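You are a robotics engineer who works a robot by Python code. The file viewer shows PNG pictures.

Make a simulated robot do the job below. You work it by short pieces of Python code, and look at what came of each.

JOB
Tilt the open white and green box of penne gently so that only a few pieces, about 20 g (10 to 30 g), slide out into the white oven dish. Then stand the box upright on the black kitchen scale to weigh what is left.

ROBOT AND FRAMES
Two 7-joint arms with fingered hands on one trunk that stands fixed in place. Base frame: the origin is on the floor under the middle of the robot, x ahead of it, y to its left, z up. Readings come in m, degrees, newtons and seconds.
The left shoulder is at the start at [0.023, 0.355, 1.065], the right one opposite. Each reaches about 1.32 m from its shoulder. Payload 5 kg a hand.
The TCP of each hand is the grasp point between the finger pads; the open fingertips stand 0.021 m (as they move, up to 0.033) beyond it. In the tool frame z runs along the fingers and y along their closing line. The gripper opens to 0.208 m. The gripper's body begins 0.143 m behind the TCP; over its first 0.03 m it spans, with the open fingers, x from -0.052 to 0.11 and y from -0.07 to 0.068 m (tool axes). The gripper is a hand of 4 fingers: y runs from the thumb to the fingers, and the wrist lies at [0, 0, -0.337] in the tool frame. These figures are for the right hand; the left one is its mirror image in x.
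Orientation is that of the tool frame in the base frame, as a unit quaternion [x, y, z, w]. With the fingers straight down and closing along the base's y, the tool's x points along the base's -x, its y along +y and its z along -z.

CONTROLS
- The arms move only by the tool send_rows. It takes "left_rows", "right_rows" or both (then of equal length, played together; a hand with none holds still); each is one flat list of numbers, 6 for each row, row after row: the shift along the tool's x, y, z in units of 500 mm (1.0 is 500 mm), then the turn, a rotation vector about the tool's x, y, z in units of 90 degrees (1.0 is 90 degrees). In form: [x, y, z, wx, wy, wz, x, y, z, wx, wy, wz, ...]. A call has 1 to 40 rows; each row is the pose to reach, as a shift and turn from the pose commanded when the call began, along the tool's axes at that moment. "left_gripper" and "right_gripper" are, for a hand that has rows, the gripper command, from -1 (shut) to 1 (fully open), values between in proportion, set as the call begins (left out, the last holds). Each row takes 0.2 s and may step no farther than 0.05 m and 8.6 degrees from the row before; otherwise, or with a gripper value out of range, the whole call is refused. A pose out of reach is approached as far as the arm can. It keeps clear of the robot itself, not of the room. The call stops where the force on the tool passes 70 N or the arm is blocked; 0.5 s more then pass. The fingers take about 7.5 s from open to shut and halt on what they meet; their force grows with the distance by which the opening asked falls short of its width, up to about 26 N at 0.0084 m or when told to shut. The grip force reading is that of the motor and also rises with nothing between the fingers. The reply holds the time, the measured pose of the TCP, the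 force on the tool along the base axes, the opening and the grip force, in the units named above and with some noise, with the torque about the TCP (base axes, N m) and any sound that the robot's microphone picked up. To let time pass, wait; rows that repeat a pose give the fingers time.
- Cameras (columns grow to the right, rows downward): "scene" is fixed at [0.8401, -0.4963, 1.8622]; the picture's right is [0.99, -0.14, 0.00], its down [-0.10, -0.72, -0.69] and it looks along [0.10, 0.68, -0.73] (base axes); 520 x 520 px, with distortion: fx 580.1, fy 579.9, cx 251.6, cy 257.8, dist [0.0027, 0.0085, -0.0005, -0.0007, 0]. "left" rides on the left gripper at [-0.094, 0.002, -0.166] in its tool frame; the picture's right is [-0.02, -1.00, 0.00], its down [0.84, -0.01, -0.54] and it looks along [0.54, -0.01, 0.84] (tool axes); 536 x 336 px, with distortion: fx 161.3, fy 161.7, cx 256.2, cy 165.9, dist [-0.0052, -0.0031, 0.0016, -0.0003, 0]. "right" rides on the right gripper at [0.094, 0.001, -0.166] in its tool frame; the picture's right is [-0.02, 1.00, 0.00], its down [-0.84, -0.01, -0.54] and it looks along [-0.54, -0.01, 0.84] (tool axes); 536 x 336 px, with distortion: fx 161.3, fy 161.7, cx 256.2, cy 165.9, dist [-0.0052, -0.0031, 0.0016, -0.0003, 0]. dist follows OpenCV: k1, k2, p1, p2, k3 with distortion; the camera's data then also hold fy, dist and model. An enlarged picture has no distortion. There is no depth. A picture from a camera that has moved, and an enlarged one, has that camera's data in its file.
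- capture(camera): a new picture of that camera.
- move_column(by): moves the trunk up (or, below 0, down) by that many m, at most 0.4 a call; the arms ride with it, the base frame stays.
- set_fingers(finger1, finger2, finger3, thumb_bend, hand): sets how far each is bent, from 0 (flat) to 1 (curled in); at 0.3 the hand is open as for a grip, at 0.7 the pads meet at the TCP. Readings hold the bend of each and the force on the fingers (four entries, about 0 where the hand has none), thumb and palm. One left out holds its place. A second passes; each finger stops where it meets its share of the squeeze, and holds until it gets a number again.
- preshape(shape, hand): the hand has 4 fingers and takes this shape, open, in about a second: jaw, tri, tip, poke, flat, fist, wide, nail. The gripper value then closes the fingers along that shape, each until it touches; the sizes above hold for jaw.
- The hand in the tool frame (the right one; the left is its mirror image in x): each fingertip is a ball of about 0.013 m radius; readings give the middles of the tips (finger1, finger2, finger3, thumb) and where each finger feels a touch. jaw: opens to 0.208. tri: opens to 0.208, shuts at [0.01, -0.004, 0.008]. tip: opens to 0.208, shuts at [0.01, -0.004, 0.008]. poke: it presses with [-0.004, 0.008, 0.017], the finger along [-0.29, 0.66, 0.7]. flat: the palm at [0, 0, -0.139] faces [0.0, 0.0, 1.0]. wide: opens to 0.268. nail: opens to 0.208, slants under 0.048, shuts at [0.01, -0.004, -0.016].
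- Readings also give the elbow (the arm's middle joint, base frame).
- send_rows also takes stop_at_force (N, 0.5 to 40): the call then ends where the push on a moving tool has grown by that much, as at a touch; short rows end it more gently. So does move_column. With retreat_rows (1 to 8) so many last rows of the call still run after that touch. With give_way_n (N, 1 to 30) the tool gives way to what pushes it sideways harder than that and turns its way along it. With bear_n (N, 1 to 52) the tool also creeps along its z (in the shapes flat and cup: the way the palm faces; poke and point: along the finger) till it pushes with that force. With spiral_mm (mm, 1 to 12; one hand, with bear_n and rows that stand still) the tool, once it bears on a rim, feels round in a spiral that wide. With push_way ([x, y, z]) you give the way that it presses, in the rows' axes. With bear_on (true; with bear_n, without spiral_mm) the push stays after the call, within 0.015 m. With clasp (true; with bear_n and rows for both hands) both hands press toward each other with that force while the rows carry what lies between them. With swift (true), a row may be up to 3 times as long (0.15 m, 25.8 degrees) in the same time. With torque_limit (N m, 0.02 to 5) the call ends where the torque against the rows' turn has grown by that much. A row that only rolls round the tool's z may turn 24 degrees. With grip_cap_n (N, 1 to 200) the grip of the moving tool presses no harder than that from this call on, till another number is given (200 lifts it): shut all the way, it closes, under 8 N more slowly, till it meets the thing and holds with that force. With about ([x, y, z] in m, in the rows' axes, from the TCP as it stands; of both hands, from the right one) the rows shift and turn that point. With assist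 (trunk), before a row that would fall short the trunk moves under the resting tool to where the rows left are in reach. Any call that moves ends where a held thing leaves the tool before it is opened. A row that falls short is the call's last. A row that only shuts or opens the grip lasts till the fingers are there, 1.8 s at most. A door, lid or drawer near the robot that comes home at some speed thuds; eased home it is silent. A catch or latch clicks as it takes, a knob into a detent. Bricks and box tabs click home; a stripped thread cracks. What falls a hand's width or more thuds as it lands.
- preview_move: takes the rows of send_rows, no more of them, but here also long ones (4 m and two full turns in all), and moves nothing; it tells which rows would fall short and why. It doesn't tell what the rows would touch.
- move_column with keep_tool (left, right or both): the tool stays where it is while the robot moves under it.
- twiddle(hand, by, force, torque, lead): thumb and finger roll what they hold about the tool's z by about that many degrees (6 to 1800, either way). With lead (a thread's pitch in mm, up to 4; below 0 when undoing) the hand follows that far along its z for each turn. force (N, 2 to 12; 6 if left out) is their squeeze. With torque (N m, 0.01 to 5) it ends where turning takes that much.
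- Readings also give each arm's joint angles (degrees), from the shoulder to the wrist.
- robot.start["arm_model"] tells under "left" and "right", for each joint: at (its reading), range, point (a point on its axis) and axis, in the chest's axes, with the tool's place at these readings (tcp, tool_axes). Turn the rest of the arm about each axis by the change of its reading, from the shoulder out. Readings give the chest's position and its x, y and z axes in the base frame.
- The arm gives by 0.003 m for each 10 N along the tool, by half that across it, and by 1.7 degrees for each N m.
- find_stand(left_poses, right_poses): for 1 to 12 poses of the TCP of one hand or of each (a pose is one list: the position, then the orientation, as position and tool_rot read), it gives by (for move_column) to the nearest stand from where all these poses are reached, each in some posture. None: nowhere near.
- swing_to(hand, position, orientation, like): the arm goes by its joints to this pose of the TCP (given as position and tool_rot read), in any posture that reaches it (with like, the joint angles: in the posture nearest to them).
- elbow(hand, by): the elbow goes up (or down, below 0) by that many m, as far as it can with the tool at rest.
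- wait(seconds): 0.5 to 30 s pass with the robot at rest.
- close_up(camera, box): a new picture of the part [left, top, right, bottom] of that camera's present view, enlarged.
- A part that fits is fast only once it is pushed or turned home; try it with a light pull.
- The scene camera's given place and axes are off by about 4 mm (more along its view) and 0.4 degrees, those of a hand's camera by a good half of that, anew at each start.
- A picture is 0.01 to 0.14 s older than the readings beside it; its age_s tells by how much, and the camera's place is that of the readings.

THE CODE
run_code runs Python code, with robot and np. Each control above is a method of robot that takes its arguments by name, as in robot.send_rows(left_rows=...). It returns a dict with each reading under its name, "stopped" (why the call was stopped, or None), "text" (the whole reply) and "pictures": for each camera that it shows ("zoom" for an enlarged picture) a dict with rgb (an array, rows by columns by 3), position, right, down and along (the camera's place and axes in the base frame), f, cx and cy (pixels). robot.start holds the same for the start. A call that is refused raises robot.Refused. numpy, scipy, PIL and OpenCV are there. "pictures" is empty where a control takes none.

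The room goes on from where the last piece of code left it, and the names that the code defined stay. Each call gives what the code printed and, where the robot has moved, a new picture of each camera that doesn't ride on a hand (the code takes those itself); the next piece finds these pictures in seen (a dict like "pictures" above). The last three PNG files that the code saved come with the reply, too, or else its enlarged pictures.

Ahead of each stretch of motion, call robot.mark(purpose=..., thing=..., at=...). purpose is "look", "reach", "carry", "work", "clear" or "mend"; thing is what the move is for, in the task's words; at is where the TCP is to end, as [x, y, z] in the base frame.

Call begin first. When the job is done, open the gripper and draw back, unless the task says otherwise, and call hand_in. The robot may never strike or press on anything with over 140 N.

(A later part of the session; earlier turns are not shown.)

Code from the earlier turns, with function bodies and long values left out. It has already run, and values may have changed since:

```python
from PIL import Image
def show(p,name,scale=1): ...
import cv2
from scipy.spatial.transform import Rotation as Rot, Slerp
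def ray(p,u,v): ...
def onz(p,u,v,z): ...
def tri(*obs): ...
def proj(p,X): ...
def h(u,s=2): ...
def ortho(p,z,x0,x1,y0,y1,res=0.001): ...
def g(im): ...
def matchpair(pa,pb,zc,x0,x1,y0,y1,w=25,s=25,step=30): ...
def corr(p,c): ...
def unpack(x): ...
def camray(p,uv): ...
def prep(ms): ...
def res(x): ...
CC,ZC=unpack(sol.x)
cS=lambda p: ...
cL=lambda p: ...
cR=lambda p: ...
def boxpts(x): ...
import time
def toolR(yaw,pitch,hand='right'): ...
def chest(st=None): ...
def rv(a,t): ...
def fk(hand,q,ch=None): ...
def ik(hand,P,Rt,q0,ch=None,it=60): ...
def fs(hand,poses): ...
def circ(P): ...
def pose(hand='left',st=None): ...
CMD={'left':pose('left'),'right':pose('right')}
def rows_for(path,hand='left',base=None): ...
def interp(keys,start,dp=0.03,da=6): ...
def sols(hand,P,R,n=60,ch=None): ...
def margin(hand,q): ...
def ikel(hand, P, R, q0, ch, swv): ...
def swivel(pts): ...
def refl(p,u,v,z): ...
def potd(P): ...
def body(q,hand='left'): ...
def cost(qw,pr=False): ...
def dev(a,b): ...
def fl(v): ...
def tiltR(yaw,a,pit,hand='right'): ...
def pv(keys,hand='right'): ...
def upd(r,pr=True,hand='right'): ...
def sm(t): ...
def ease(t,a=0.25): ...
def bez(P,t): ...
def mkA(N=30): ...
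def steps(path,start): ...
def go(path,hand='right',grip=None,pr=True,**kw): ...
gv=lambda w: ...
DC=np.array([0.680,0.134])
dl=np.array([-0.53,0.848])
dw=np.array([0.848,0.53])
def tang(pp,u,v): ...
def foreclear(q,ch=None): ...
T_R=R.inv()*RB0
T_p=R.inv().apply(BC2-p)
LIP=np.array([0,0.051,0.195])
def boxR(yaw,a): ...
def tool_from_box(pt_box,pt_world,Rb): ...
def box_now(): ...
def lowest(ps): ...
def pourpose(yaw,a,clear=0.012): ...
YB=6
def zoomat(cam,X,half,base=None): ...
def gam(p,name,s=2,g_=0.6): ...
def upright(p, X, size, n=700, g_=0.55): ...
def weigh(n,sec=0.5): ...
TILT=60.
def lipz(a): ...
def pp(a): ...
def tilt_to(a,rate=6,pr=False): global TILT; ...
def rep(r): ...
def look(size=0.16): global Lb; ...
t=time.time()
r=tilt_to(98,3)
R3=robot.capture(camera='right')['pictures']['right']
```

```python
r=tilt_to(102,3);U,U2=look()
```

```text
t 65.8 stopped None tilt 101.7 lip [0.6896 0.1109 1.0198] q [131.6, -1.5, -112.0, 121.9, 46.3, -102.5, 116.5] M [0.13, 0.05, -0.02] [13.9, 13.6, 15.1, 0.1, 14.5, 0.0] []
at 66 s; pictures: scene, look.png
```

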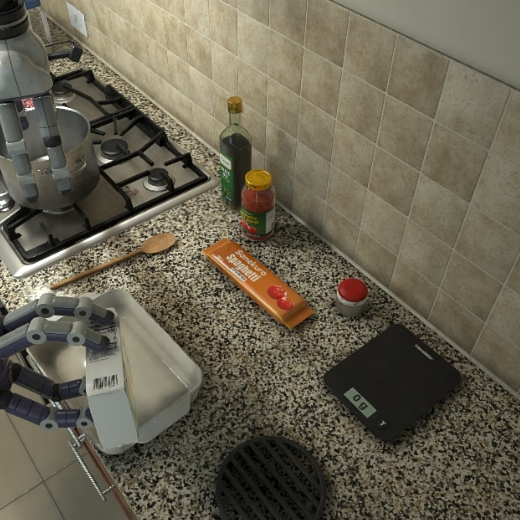

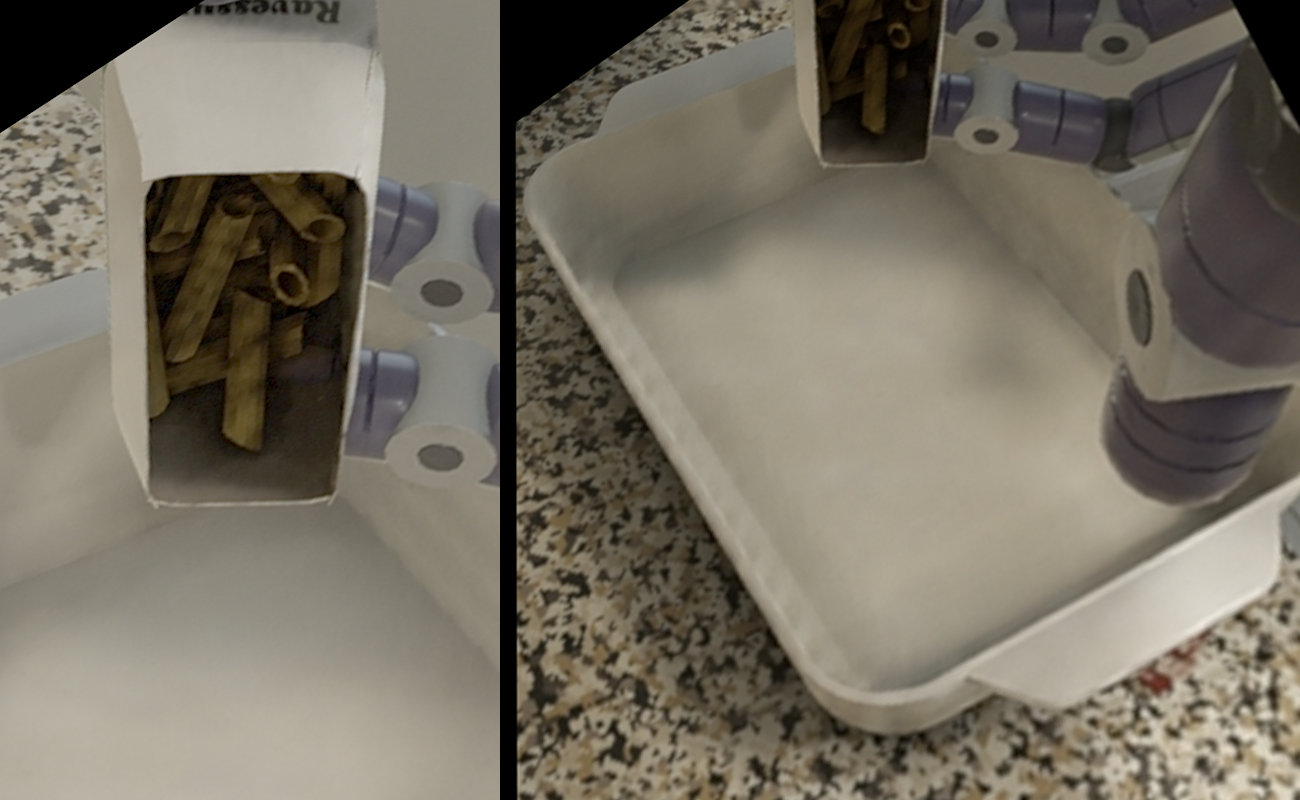

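```python
def jiggle(amp,cyc):
    p,R=pp(TILT);d=boxR(YB,TILT).apply([0,0,1]);path=[]
    for i in range(cyc): path+=[(p+amp*d,R),(p-amp*d,R)]
    r=go(path+[(p,R)],pr=False);rep(r);return r
t=time.time();jiggle(0.005,3);print(time.time()-t);U,U2=look()
```

```text
t 67.6 stopped None tilt 102.0 lip [0.6892 0.1106 1.0193] q [131.4, -1.7, -112.0, 121.9, 46.1, -102.8, 116.3] M [0.11, 0.05, -0.03] [13.8, 13.5, 15.0, 0.0, 14.5, 0.0] []
1.9539546966552734
at 68 s; pictures: scene, look.png
```

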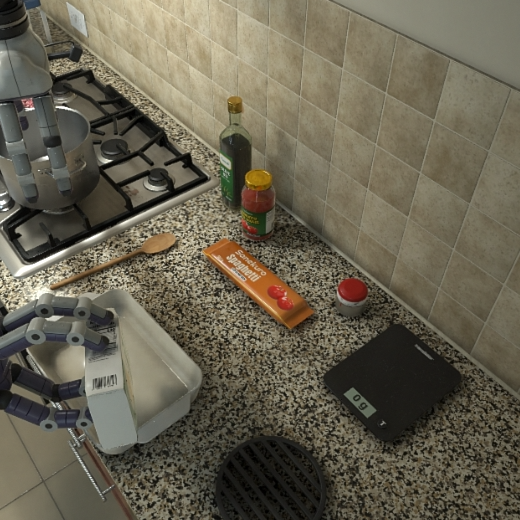

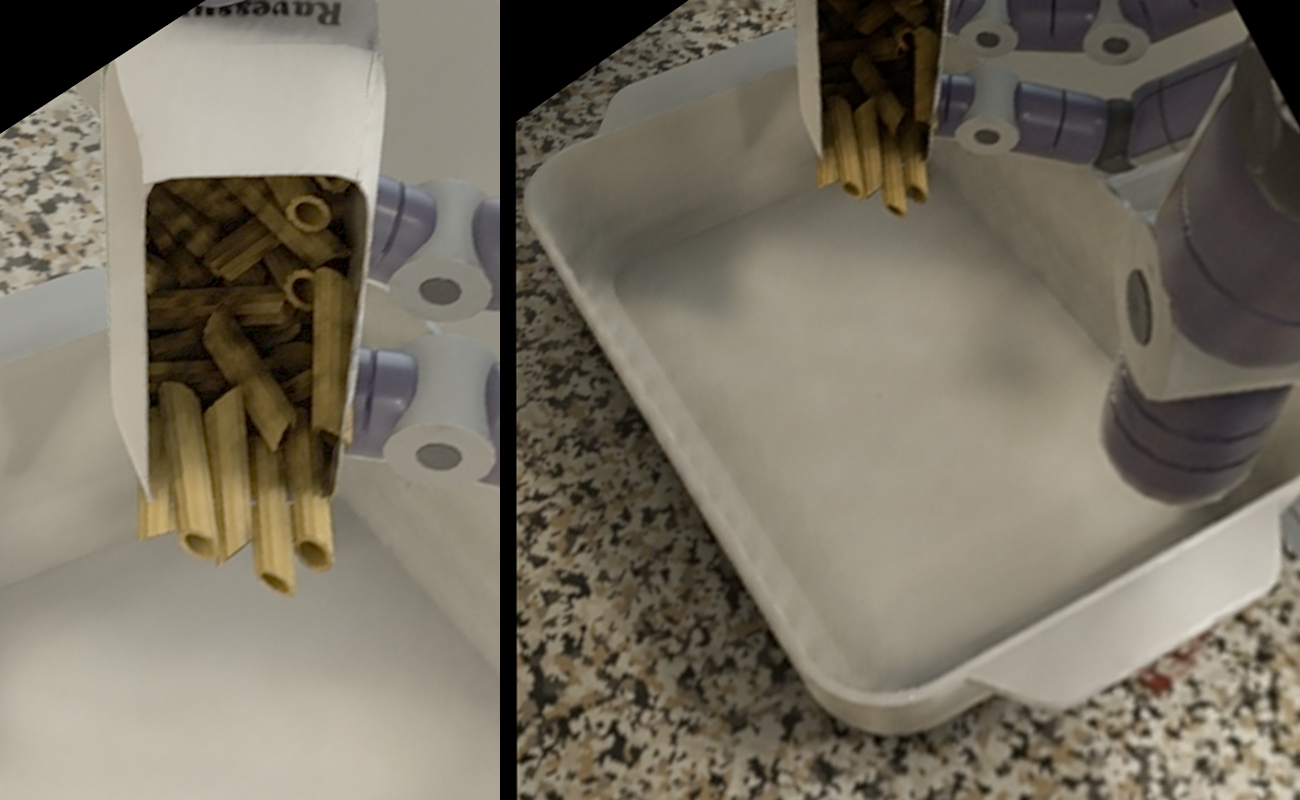

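```python
jiggle(0.005,2);U,U2=look()
```

```text
t 69.1 stopped None tilt 102.0 lip [0.6878 0.111  1.0205] q [131.5, -1.6, -112.0, 122.0, 46.1, -102.8, 116.3] M [0.1, 0.06, 0.0] [13.8, 13.5, 15.1, 0.0, 14.5, 0.0] []
at 69 s; pictures: scene, look.png
```

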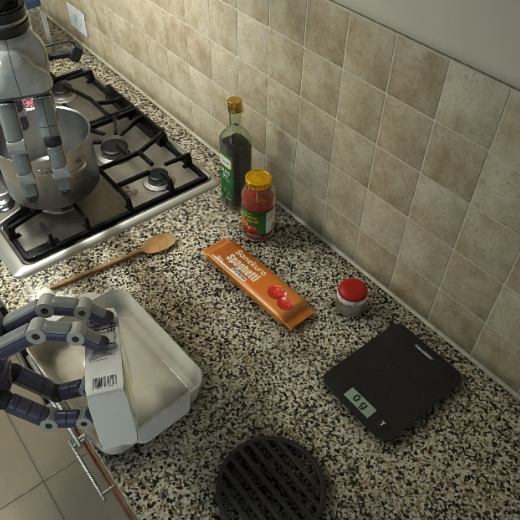

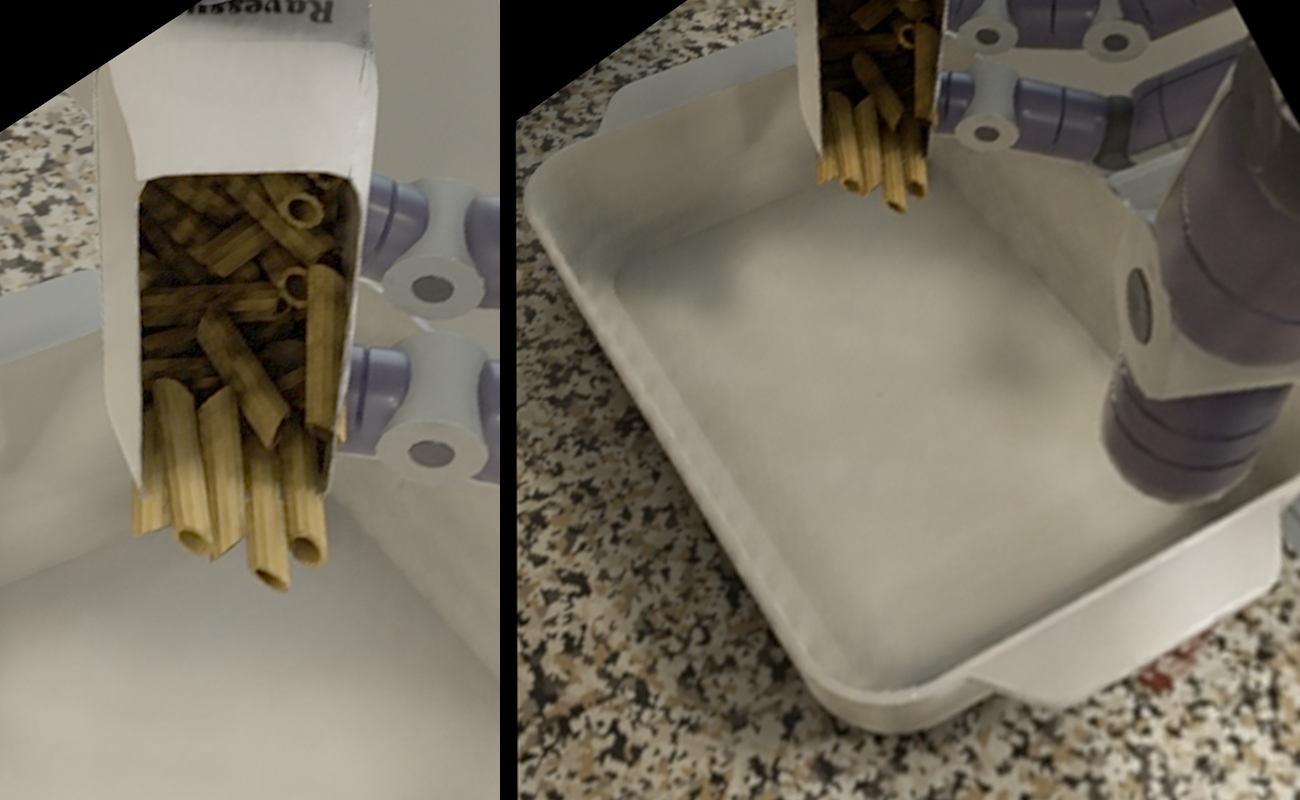

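```python
def tj(a,amp,cyc,rate=4):
    global TILT
    path=[]
    if a!=TILT:
        n=int(max(2,np.ceil(abs(a-TILT)/rate/0.2)));path=[pp(TILT+(a-TILT)*ease(k/n,0.2)) for k in range(1,n+1)];TILT=a
    p,R=pp(TILT);d=boxR(YB,TILT).apply([0,0,1])
    for i in range(cyc): path+=[(p+amp*d,R),(p-amp*d,R)]
    r=go(path+[(p,R)],pr=False);rep(r);return r
tj(105,0.006,2);U,U2=look()
```

```text
t 71.3 stopped None tilt 104.8 lip [0.6884 0.1112 1.0185] q [132.2, -2.5, -112.4, 121.3, 46.9, -102.5, 113.9] M [0.12, 0.01, 0.04] [13.9, 13.7, 15.0, 0.0, 14.5, 0.1] []
at 73 s; pictures: scene, look.png
```

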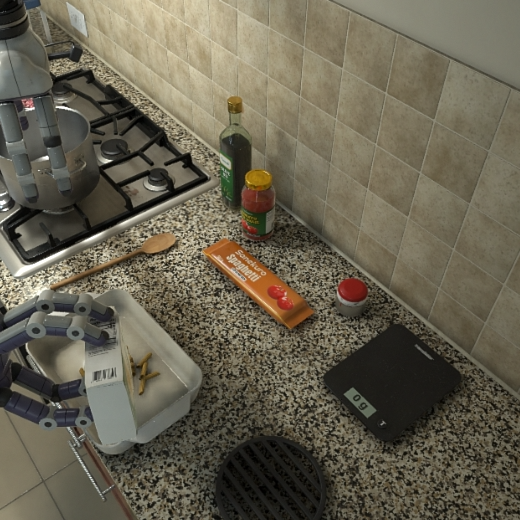

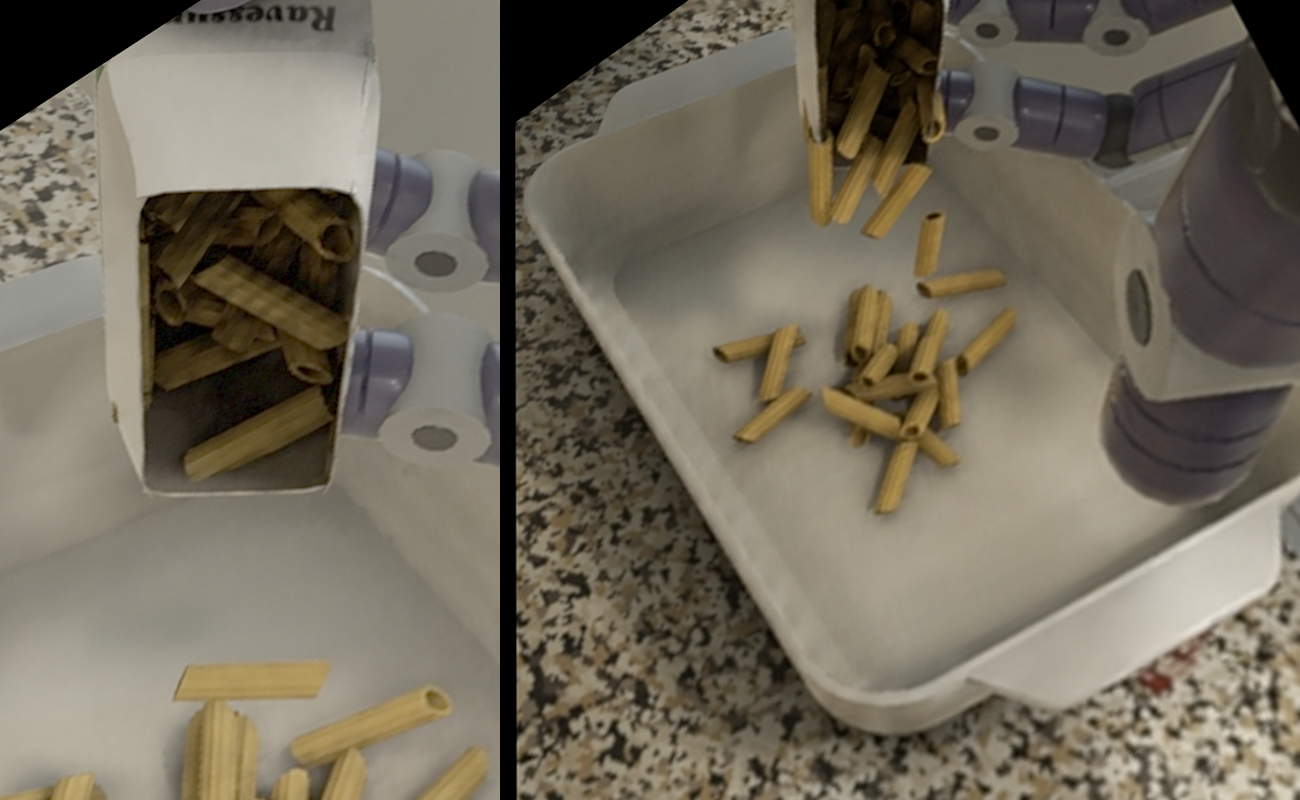

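```python
r=go([pp(a) for a in (97.5,90,82.5,75,68,63,60)],pr=False);TILT=60.;rep(r)
U,U2=look()
```

```text
t 75.2 stopped None tilt 59.8 lip [0.6897 0.1107 1.0941] q [122.7, 11.6, -101.9, 127.2, 40.3, -100.7, 143.7] M [0.02, 0.06, 0.03] [13.9, 13.8, 14.9, 0.0, 14.5, 0.0] []
at 76 s; pictures: scene, look.png
```

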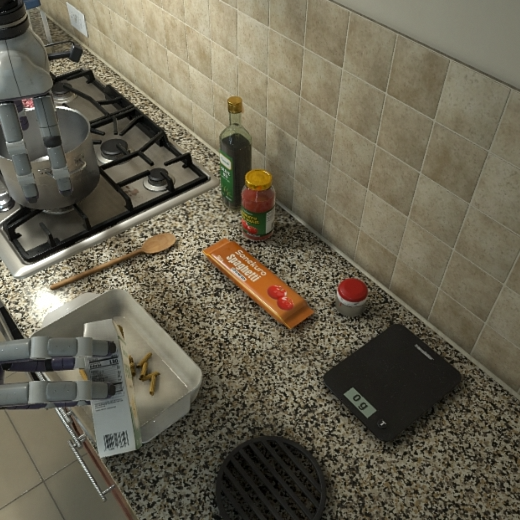

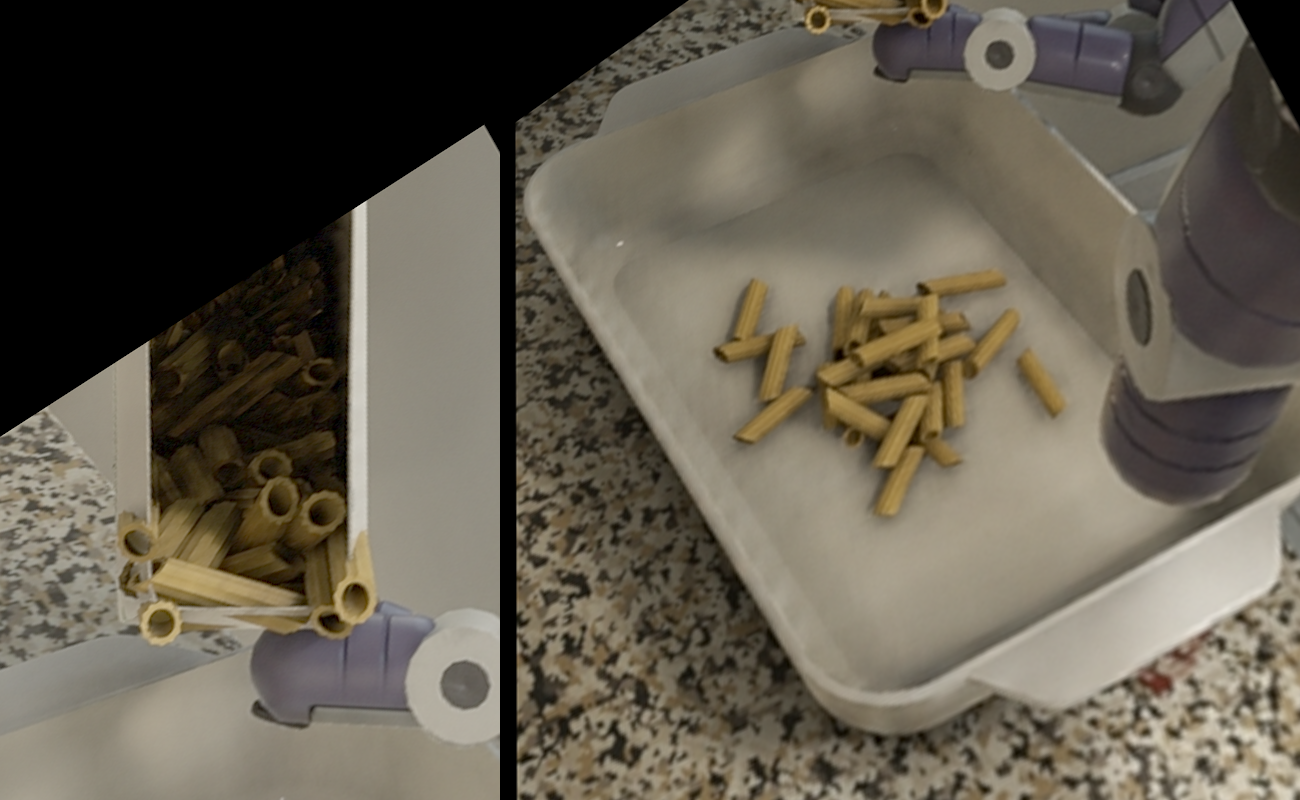

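```python
W1=[]
for i in range(3):
    r=upd(robot.wait(seconds=5),False);W1.append(r['right_mean force']);print(r['right_mean force'],r['left_mean force'])
print(np.mean(W1,0))
Xd=np.array([0.68,0.13,0.93]);U2=upright(zoomat('left',Xd,42,Lb),Xd,0.2,1000,g_=0.8);show(U2,'a')
Rb_=robot.capture(camera='right')['pictures']['right'];show(Rb_,'R1',2)
U3=upright(zoomat('right',Xd,110,Rb_),Xd,0.2,1000,g_=0.8);show(U3,'b')
```

```text
[0.0, -0.08, -1.74] [-0.01, 0.04, 0.02]
[0.05, -0.09, -1.91] [0.13, -0.01, 0.07]
[-0.03, 0.12, -1.69] [0.0, 0.13, 0.03]
[ 0.0067 -0.0167 -1.78  ]
at 91 s; pictures: scene, a.png, R1.png, b.png
```

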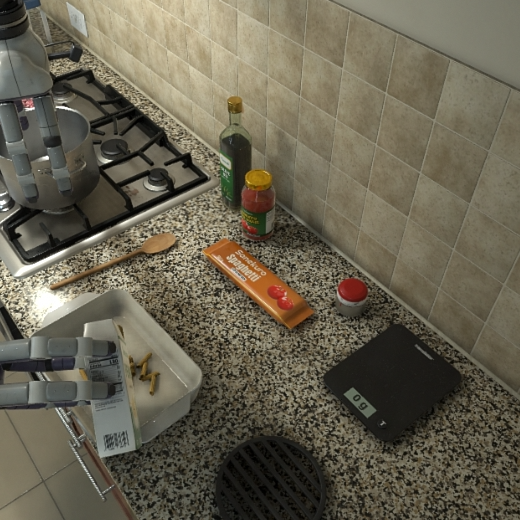

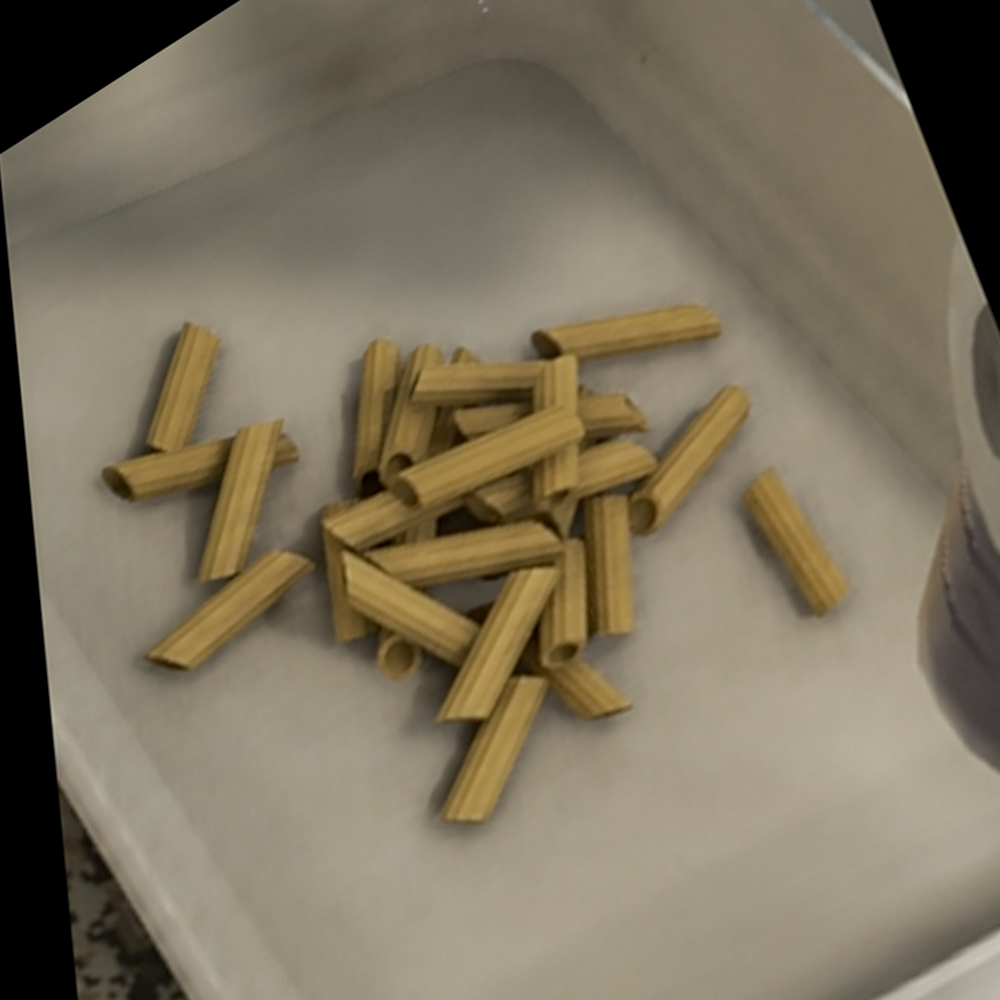

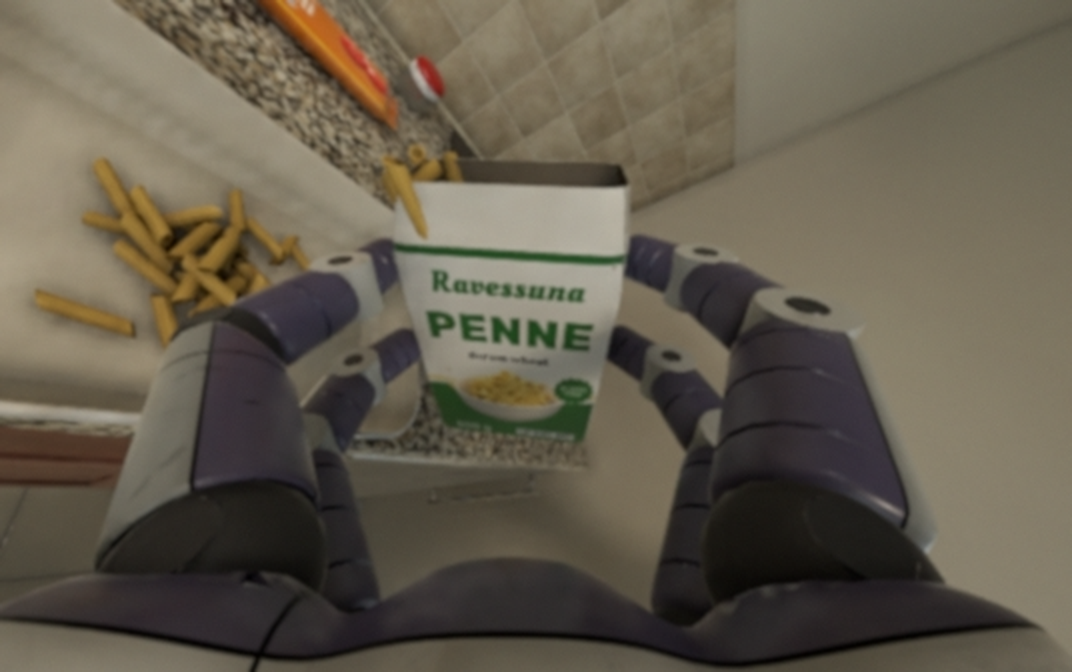

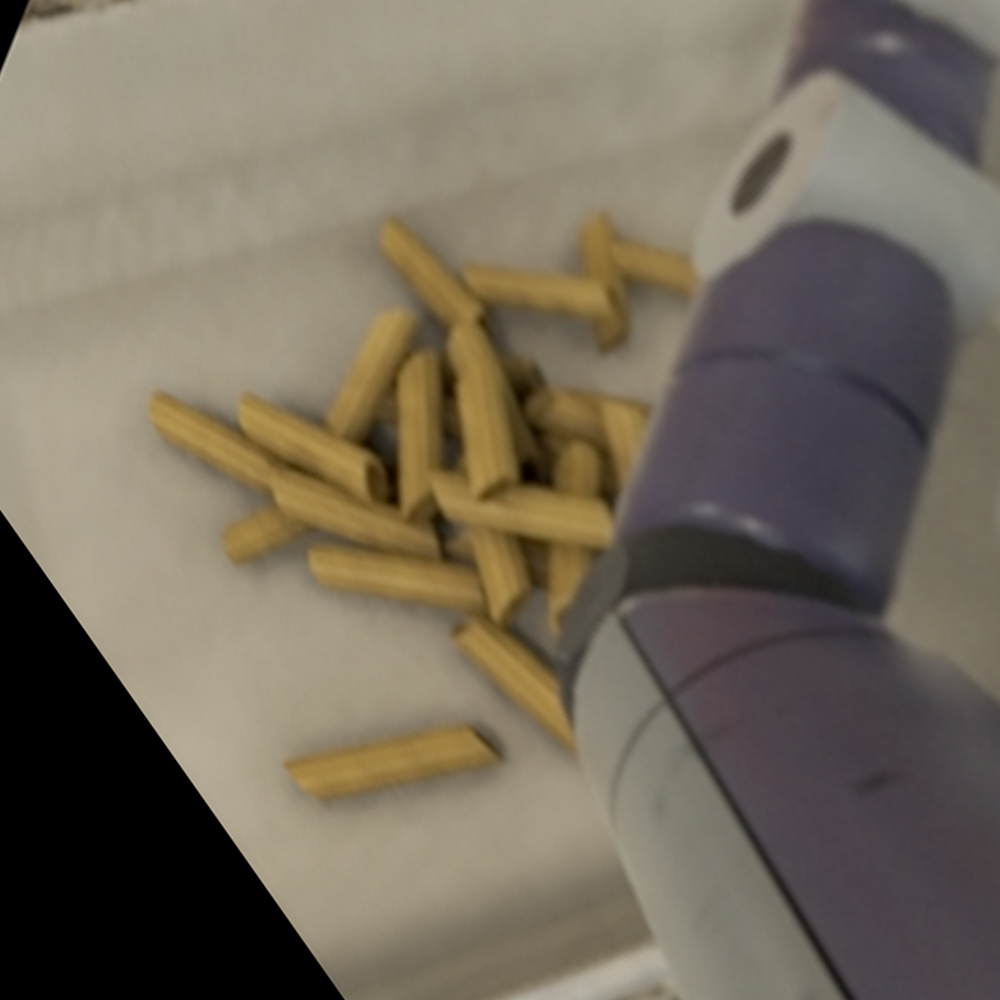

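```python
BS=np.array([*(DC+0.152*dw-0.085*dl),ZC]);YS=30
pS,RS=tool_from_box([0,0,0],BS,boxR(YS,0));print(BS,pS)
p0,Ra=CMD['right']=(pose('right')[0],CMD['right'][1])
pH=pS+[0,0,.08]
N=18;path=[]
for k in range(1,N+1):
    t=ease(k/N);a=60*(1-sm(min(1,k/N/0.75)))
    path.append((bez([p0,p0+[0,.04,.04],p0+[.03,.1,.04],pH+[-.03,-.01,.02],pH],t),boxR(YB+(YS-YB)*t,a)*T_R.inv()))
path+=[(pH+(pS+[0,0,.012]-pH)*ease(k/5),RS) for k in range(1,6)]
print(steps(path,CMD['right']),pv(path+[(pS,RS)]))
for ps in path: print(ps[0],np.round(lowest(ps),3),'lip',ps[0]+ps[1].apply(T_p+T_R.apply(LIP)))
def downR(camyaw,lean=0,leanyaw=32):
    ax=np.array([np.sin(np.radians(leanyaw)),-np.cos(np.radians(leanyaw)),0])
    return Rot.from_rotvec(ax*np.radians(lean))*toolR(camyaw,90,'right')
for lean in(10,20,30):
    print(lean,pv([path[8],(pH,RS),(pS,RS),(pS+[-.08,-.06,.03],RS),(np.array([.68,.13,1.08]),downR(80)),(np.array([.68,.13,.92]),downR(120)),(np.array([.70,.13,1.13]),downR(120,lean/2)),(BS+[0,0,.2],downR(120,lean))]))
```

```text
[0.8539 0.1425 0.9141] [0.8433 0.1346 1.0328]
(np.float64(0.018632709865604054), np.float64(6.878760087713817)) every row is in reach
[0.6856 0.0187 1.1023] [1.005 0.989] lip [0.6887 0.112  1.0965]
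[0.6858 0.0228 1.106 ] [1.009 0.99 ] lip [0.6879 0.1163 1.1045]
[0.6866 0.0298 1.1116] [1.015 0.991] lip [0.6871 0.1232 1.1165]
[0.689  0.0399 1.1182] [1.024 0.993] lip [0.6874 0.1325 1.1313]
[0.694  0.0527 1.1246] [1.033 0.996] lip [0.6899 0.1434 1.1472]
[0.7017 0.0656 1.1294] [1.042 0.998] lip [0.6955 0.1532 1.1619]
[0.7118 0.0778 1.1326] [1.051 0.999] lip [0.7039 0.1609 1.1748]
[0.7242 0.089  1.1343] [1.059 1.002] lip [0.7153 0.1667 1.1857]
[0.7386 0.099  1.1347] [1.067 1.004] lip [0.7292 0.1706 1.1941]
[0.7547 0.1077 1.134 ] [1.073 1.007] lip [0.745  0.1732 1.2   ]
[0.7718 0.1149 1.1323] [1.078 1.008] lip [0.7621 0.175  1.2033]
[0.7892 0.1208 1.1297] [1.08  1.009] lip [0.7794 0.1767 1.204 ]
[0.8063 0.1255 1.1262] [1.08  1.007] lip [0.7958 0.1789 1.2023]
[0.8217 0.1292 1.1221] [1.076 1.003] lip [0.8097 0.1819 1.1985]
[0.8324 0.1317 1.1184] [1.072 1.   ] lip [0.8192 0.1841 1.1947]
[0.839  0.1333 1.1154] [1.069 0.997] lip [0.8248 0.1855 1.1917]
[0.8423 0.1343 1.1135] [1.067 0.995] lip [0.8276 0.1864 1.1898]
[0.8433 0.1346 1.1128] [1.067 0.994] lip [0.8284 0.1866 1.1891]
[0.8433 0.1346 1.1056] [1.059 0.987] lip [0.8284 0.1866 1.1819]
[0.8433 0.1346 1.0879] [1.042 0.969] lip [0.8284 0.1866 1.1642]
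[0.8433 0.1346 1.0697] [1.023 0.951] lip [0.8284 0.1866 1.1461]
[0.8433 0.1346 1.0521] [1.006 0.933] lip [0.8284 0.1866 1.1284]
[0.8433 0.1346 1.0448] [0.999 0.926] lip [0.8284 0.1866 1.1211]
10 right hand would fall short: row 8 (row 8: the arm would meet the robot's body; short by 0.036 m and 1.0 degrees; the last pose is in reach with the trunk moved by 0.1 m; with assist the robot looks for a place from which the rows are in reach)
20 every row is in reach
30 every row is in reach
at 91 s; pictures: scene
```

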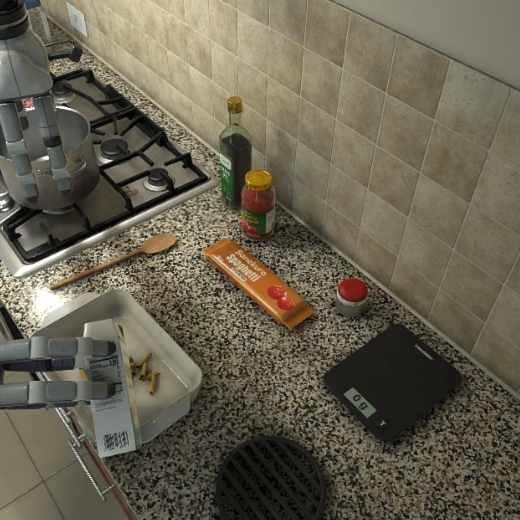

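```python
robot.mark(purpose='mend',thing='box of penne',at=fl(pS))
r=go(path)
CMD['right']=(pose('right')[0],CMD['right'][1]);p0=CMD['right'][0]
r=go([(np.array([pS[0],pS[1],p0[2]-0.003*k]),RS) for k in range(1,8)],stop_at_force=3)
Rb_=robot.capture(camera='right')['pictures']['right'];show(Rb_,'R1',2)
```

```text
stopped: None | time: 95.7 | right_position: [0.8438, 0.1355, 1.0466] | right_tool_rot: [0.718, 0.247, 0.617, -0.207] | right_ft_force: [-0.8, -0.9, -1.7] | right_moment: [-0.04, 0.01, 0.04] | right_finger_gap: 0.1143 | right_finger_force: 15.4 | right_shape: jaw | right_bend: [0.48, 0.49, 0.47, 0.48] | right_finger forces: [14.1, 14.3, 14.4, 0.0, 13.8, 0.0] | right_fingertips: [[0.0292, 0.0693, 0.0082], [-0.0287, 0.0671, 0.0082], [-0.0296, -0.0722, 0.0074], [0.0292, -0.0711, 0.0084]] | right_touch: [[0.0292, 0.0594, 0.0098], [-0.0297, 0.058, 0.0098], [-0.0296, -0.063, 0.0066], [0.0294, -0.0625, 0.0027]] | right_joint angles: [75.2, 21.2, -68.5, 109.6, 18.2, -54.0, 147.7] | right_elbow: [0.4967, -0.508, 0.9476] | right joints allow a turn about the tool's z of: [80.0, -360.0] | trunk travel left (down, up): [-0.443, 0.178] | chest position: [0.0045, -0.0005, 1.0663] | chest axes: [[0.9999, 0.0, -0.0138], [0.0, 1.0, 0.0001], [0.0138, -0.0001, 0.9999]]
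err [0.0005 0.0009 0.0018] [ 0.269  -0.4133 -0.1326]
stopped: stopped in row 6 (right hand): the force on the tool changed by as much as was asked; the commanded pose now lies on the row's line, as far along as the tool got | time: 97.6 | right_position: [0.8418, 0.1328, 1.0336] | right_tool_rot: [0.719, 0.245, 0.616, -0.207] | right_ft_force: [0.5, 0.0, 0.0] | right_moment: [0.02, 0.05, 0.01] | right_finger_gap: 0.1142 | right_finger_force: 14.9 | right_shape: jaw | right_bend: [0.48, 0.49, 0.47, 0.48] | right_finger forces: [14.4, 14.3, 14.5, 0.0, 13.9, 0.0] | right_fingertips: [[0.0292, 0.0693, 0.0082], [-0.0287, 0.0671, 0.0082], [-0.0296, -0.0722, 0.0074], [0.0292, -0.0711, 0.0084]] | right_touch: [[0.0296, 0.0594, 0.0099], [-0.0289, 0.0575, 0.0096], [-0.0295, -0.0626, 0.0064], [0.0298, -0.0621, 0.0032]] | right_joint angles: [74.0, 21.3, -68.5, 109.9, 17.4, -53.8, 147.7] | right_elbow: [0.4918, -0.5094, 0.9366] | right joints allow a turn about the tool's z of: [80.0, -360.0] | trunk travel left (down, up): [-0.444, 0.177] | chest position: [0.0044, -0.0004, 1.0659] | chest axes: [[0.9999, 0.0, -0.0138], [0.0, 1.0, 0.0], [0.0138, 0.0, 0.9999]] | stopped in row 6 (right hand): the force on the tool changed by as much as was asked; the commanded pose now lies on the row's line, as far along as the tool got
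err [-0.0015 -0.0018  0.008 ] [ 0.3575 -0.2131 -0.3026]
at 98 s; pictures: scene, R1.png
```

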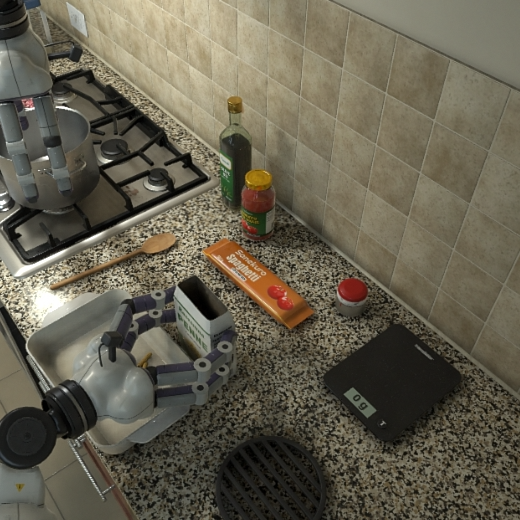

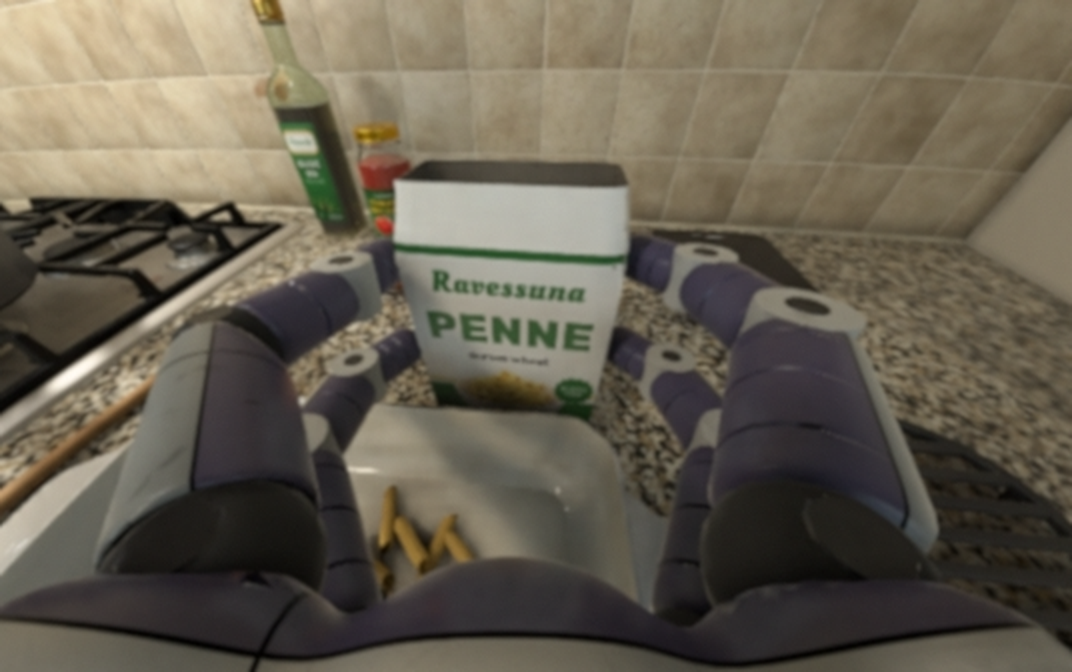

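```python
bp,bR=box_now();BS=bp.copy();BS[2]=ZC;print(bp,bR.as_euler('ZYX',degrees=True))
pSet,RSet=pose('right')
print('single',tri((U2,797,542),(U3,393,762)),'left single',tri((U2,231,610),(U3,432,272)),'lowest',tri((U2,466,815),(U3,157,405)),'top',tri((U2,403,492),(U3,445,490)))
Lb=robot.capture(camera='left')['pictures']['left']
Zl=zoomat('left',np.array([.68,.13,.925]),48,Lb)
def topview(p,z,name,c=(.69,.13),half=.11,res=.00022):
    im=ortho(p,z,c[0]-half,c[0]+half,c[1]-half,c[1]+half,res).copy()
    for x in np.arange(np.ceil((c[0]-half)/.02)*.02,c[0]+half,.02):
        u=int((x-c[0]+half)/res);cv2.line(im,(u,0),(u,im.shape[0]),(120,160,200),1);cv2.putText(im,'%.2f'%x,(u+2,14),0,.5,(0,0,255),1)
    for y in np.arange(np.ceil((c[1]-half)/.02)*.02,c[1]+half,.02):
        v=int((c[1]+half-y)/res);cv2.line(im,(0,v),(im.shape[1],v),(120,160,200),1);cv2.putText(im,'%.2f'%y,(2,v-2),0,.5,(0,0,255),1)
    Image.fromarray(im).save(name+'.png');return im
topview(Zl,.926,'a');
U4=upright(Zl,Xd,0.2,1000,g_=0.8);show(U4,'b')
```

```text
[0.8529 0.1413 0.915 ] [29.6968 -0.3628  0.204 ]
single (array([0.6216, 0.137 , 0.9279]), [0.0009, 0.0009]) left single (array([0.7324, 0.1583, 0.9308]), [0.0012, 0.0012]) lowest (array([0.6851, 0.2046, 0.9311]), [0.0008, 0.0008]) top (array([0.6905, 0.1373, 0.9309]), [0.0107, 0.0107])
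at 102 s; pictures: a.png, b.png
```

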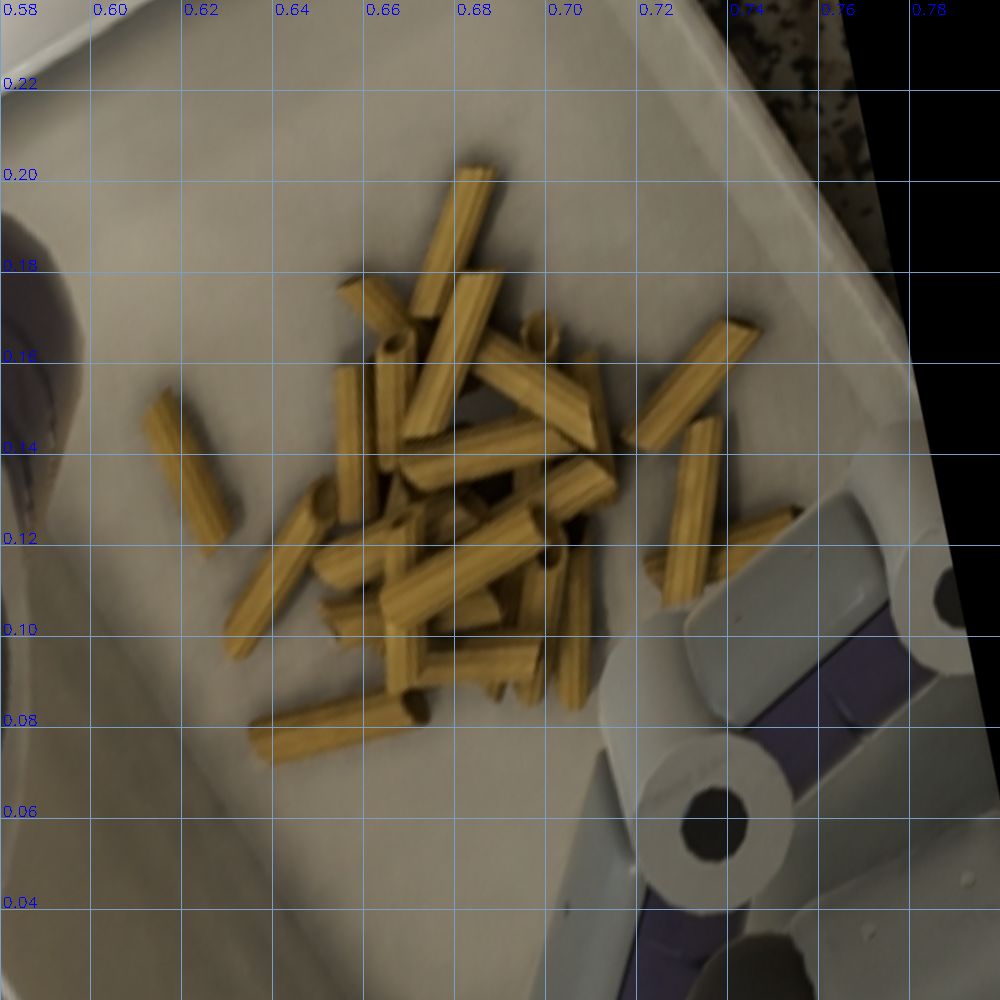

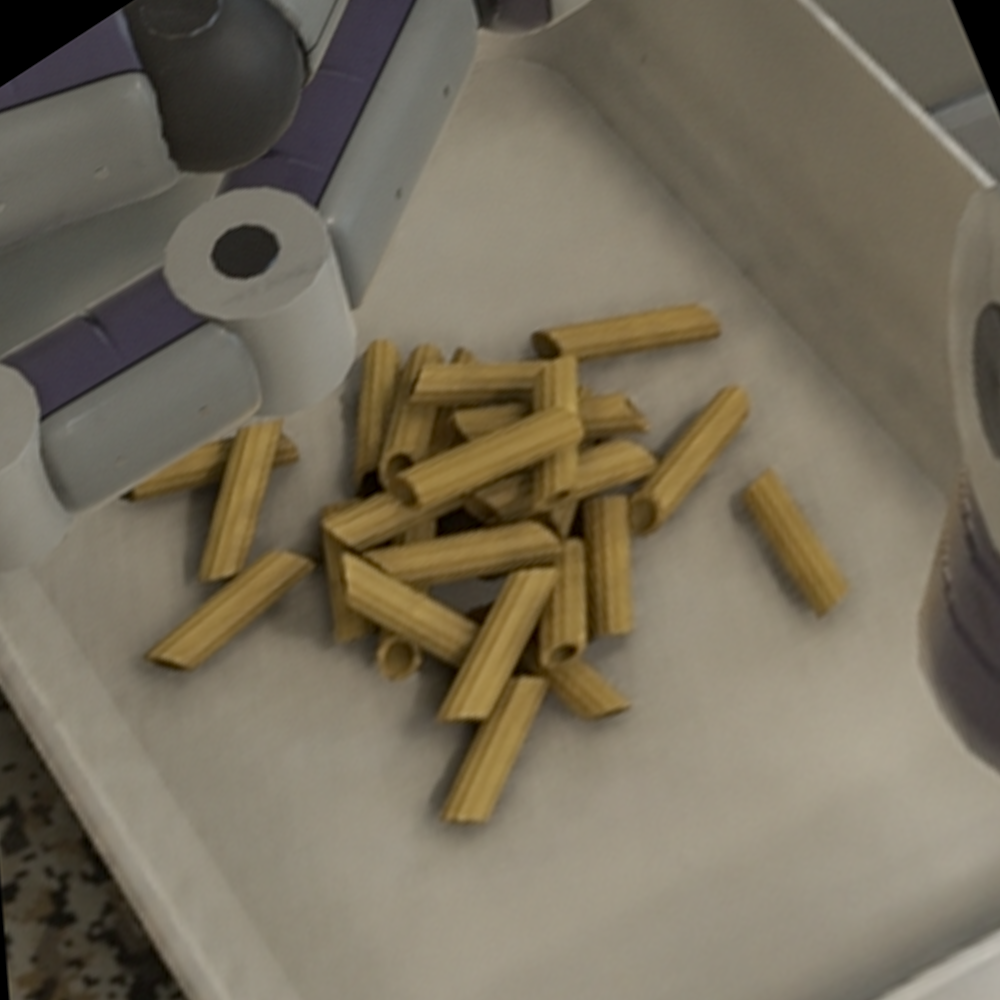

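```python
CMD['right']=pose('right');p0,Ra=CMD['right']
Ph=np.array([.67,.125,1.04]);N=16;zt=Ra.apply([0,0,1])
sl=Slerp([0,1],Rot.concatenate([Ra,downR(35)]))
path=[(bez([p0,p0-.11*zt+[0,0,.01],Ph+[.04,0,.04],Ph],ease(k/N)),sl(min(1,ease(k/N)**1.3))) for k in range(1,N+1)]
print(steps(path,CMD['right']),pv(path))
assert pv(path).startswith('every')
robot.mark(purpose='mend',thing='surplus penne',at=fl(Ph))
r=go([CMD['right']],grip=gv(0.15),pr=False);print(r['right_finger_gap'],r['stopped'])
assert r['right_finger_gap']>0.135
r=go(path)
```

```text
(np.float64(0.019337165148719724), np.float64(8.19347013228248)) every row is in reach
0.1511 None
stopped: None | time: 106.6 | right_position: [0.6717, 0.1268, 1.0424] | right_tool_rot: [0.953, 0.303, -0.001, 0.002] | right_ft_force: [-1.3, 0.2, -0.2] | right_moment: [-0.07, -0.08, 0.04] | right_finger_gap: 0.1511 | right_finger_force: 0.0 | right_shape: jaw | right_bend: [0.41, 0.41, 0.41, 0.41] | right_finger forces: [0.0, 0.0, 0.0, 0.0, 0.0, 0.1] | right_fingertips: [[0.0286, 0.088, 0.0082], [-0.0291, 0.0879, 0.0076], [-0.0285, -0.0875, 0.0077], [0.0294, -0.0876, 0.0085]] | right_joint angles: [110.4, -3.4, -80.1, 64.9, 104.6, -106.0, 126.7] | right_elbow: [0.4963, -0.2867, 1.2443] | right joints allow a turn about the tool's z of: [60.0, -300.0] | trunk travel left (down, up): [-0.444, 0.177] | chest position: [0.0042, -0.0004, 1.066] | chest axes: [[0.9999, 0.0, -0.0135], [0.0, 1.0, 0.0], [0.0135, 0.0, 0.9999]]
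err [0.0017 0.0018 0.0024] [-0.253   0.0404  0.2754]
at 107 s; pictures: scene
```

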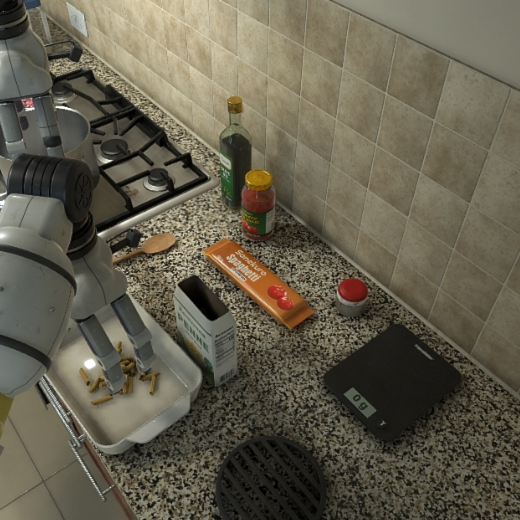

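```python
Rb_=robot.capture(camera='right')['pictures']['right'];show(Rb_,'R1',2)
Zr=zoomat('right',np.array([.685,.13,.925]),55,Rb_);topview(Zr,.928,'a')
Zs=zoomat('scene',np.array([.685,.13,.925]),48);show(Zs,'b',2)
```

```text
at 107 s; pictures: R1.png, a.png, b.png
```

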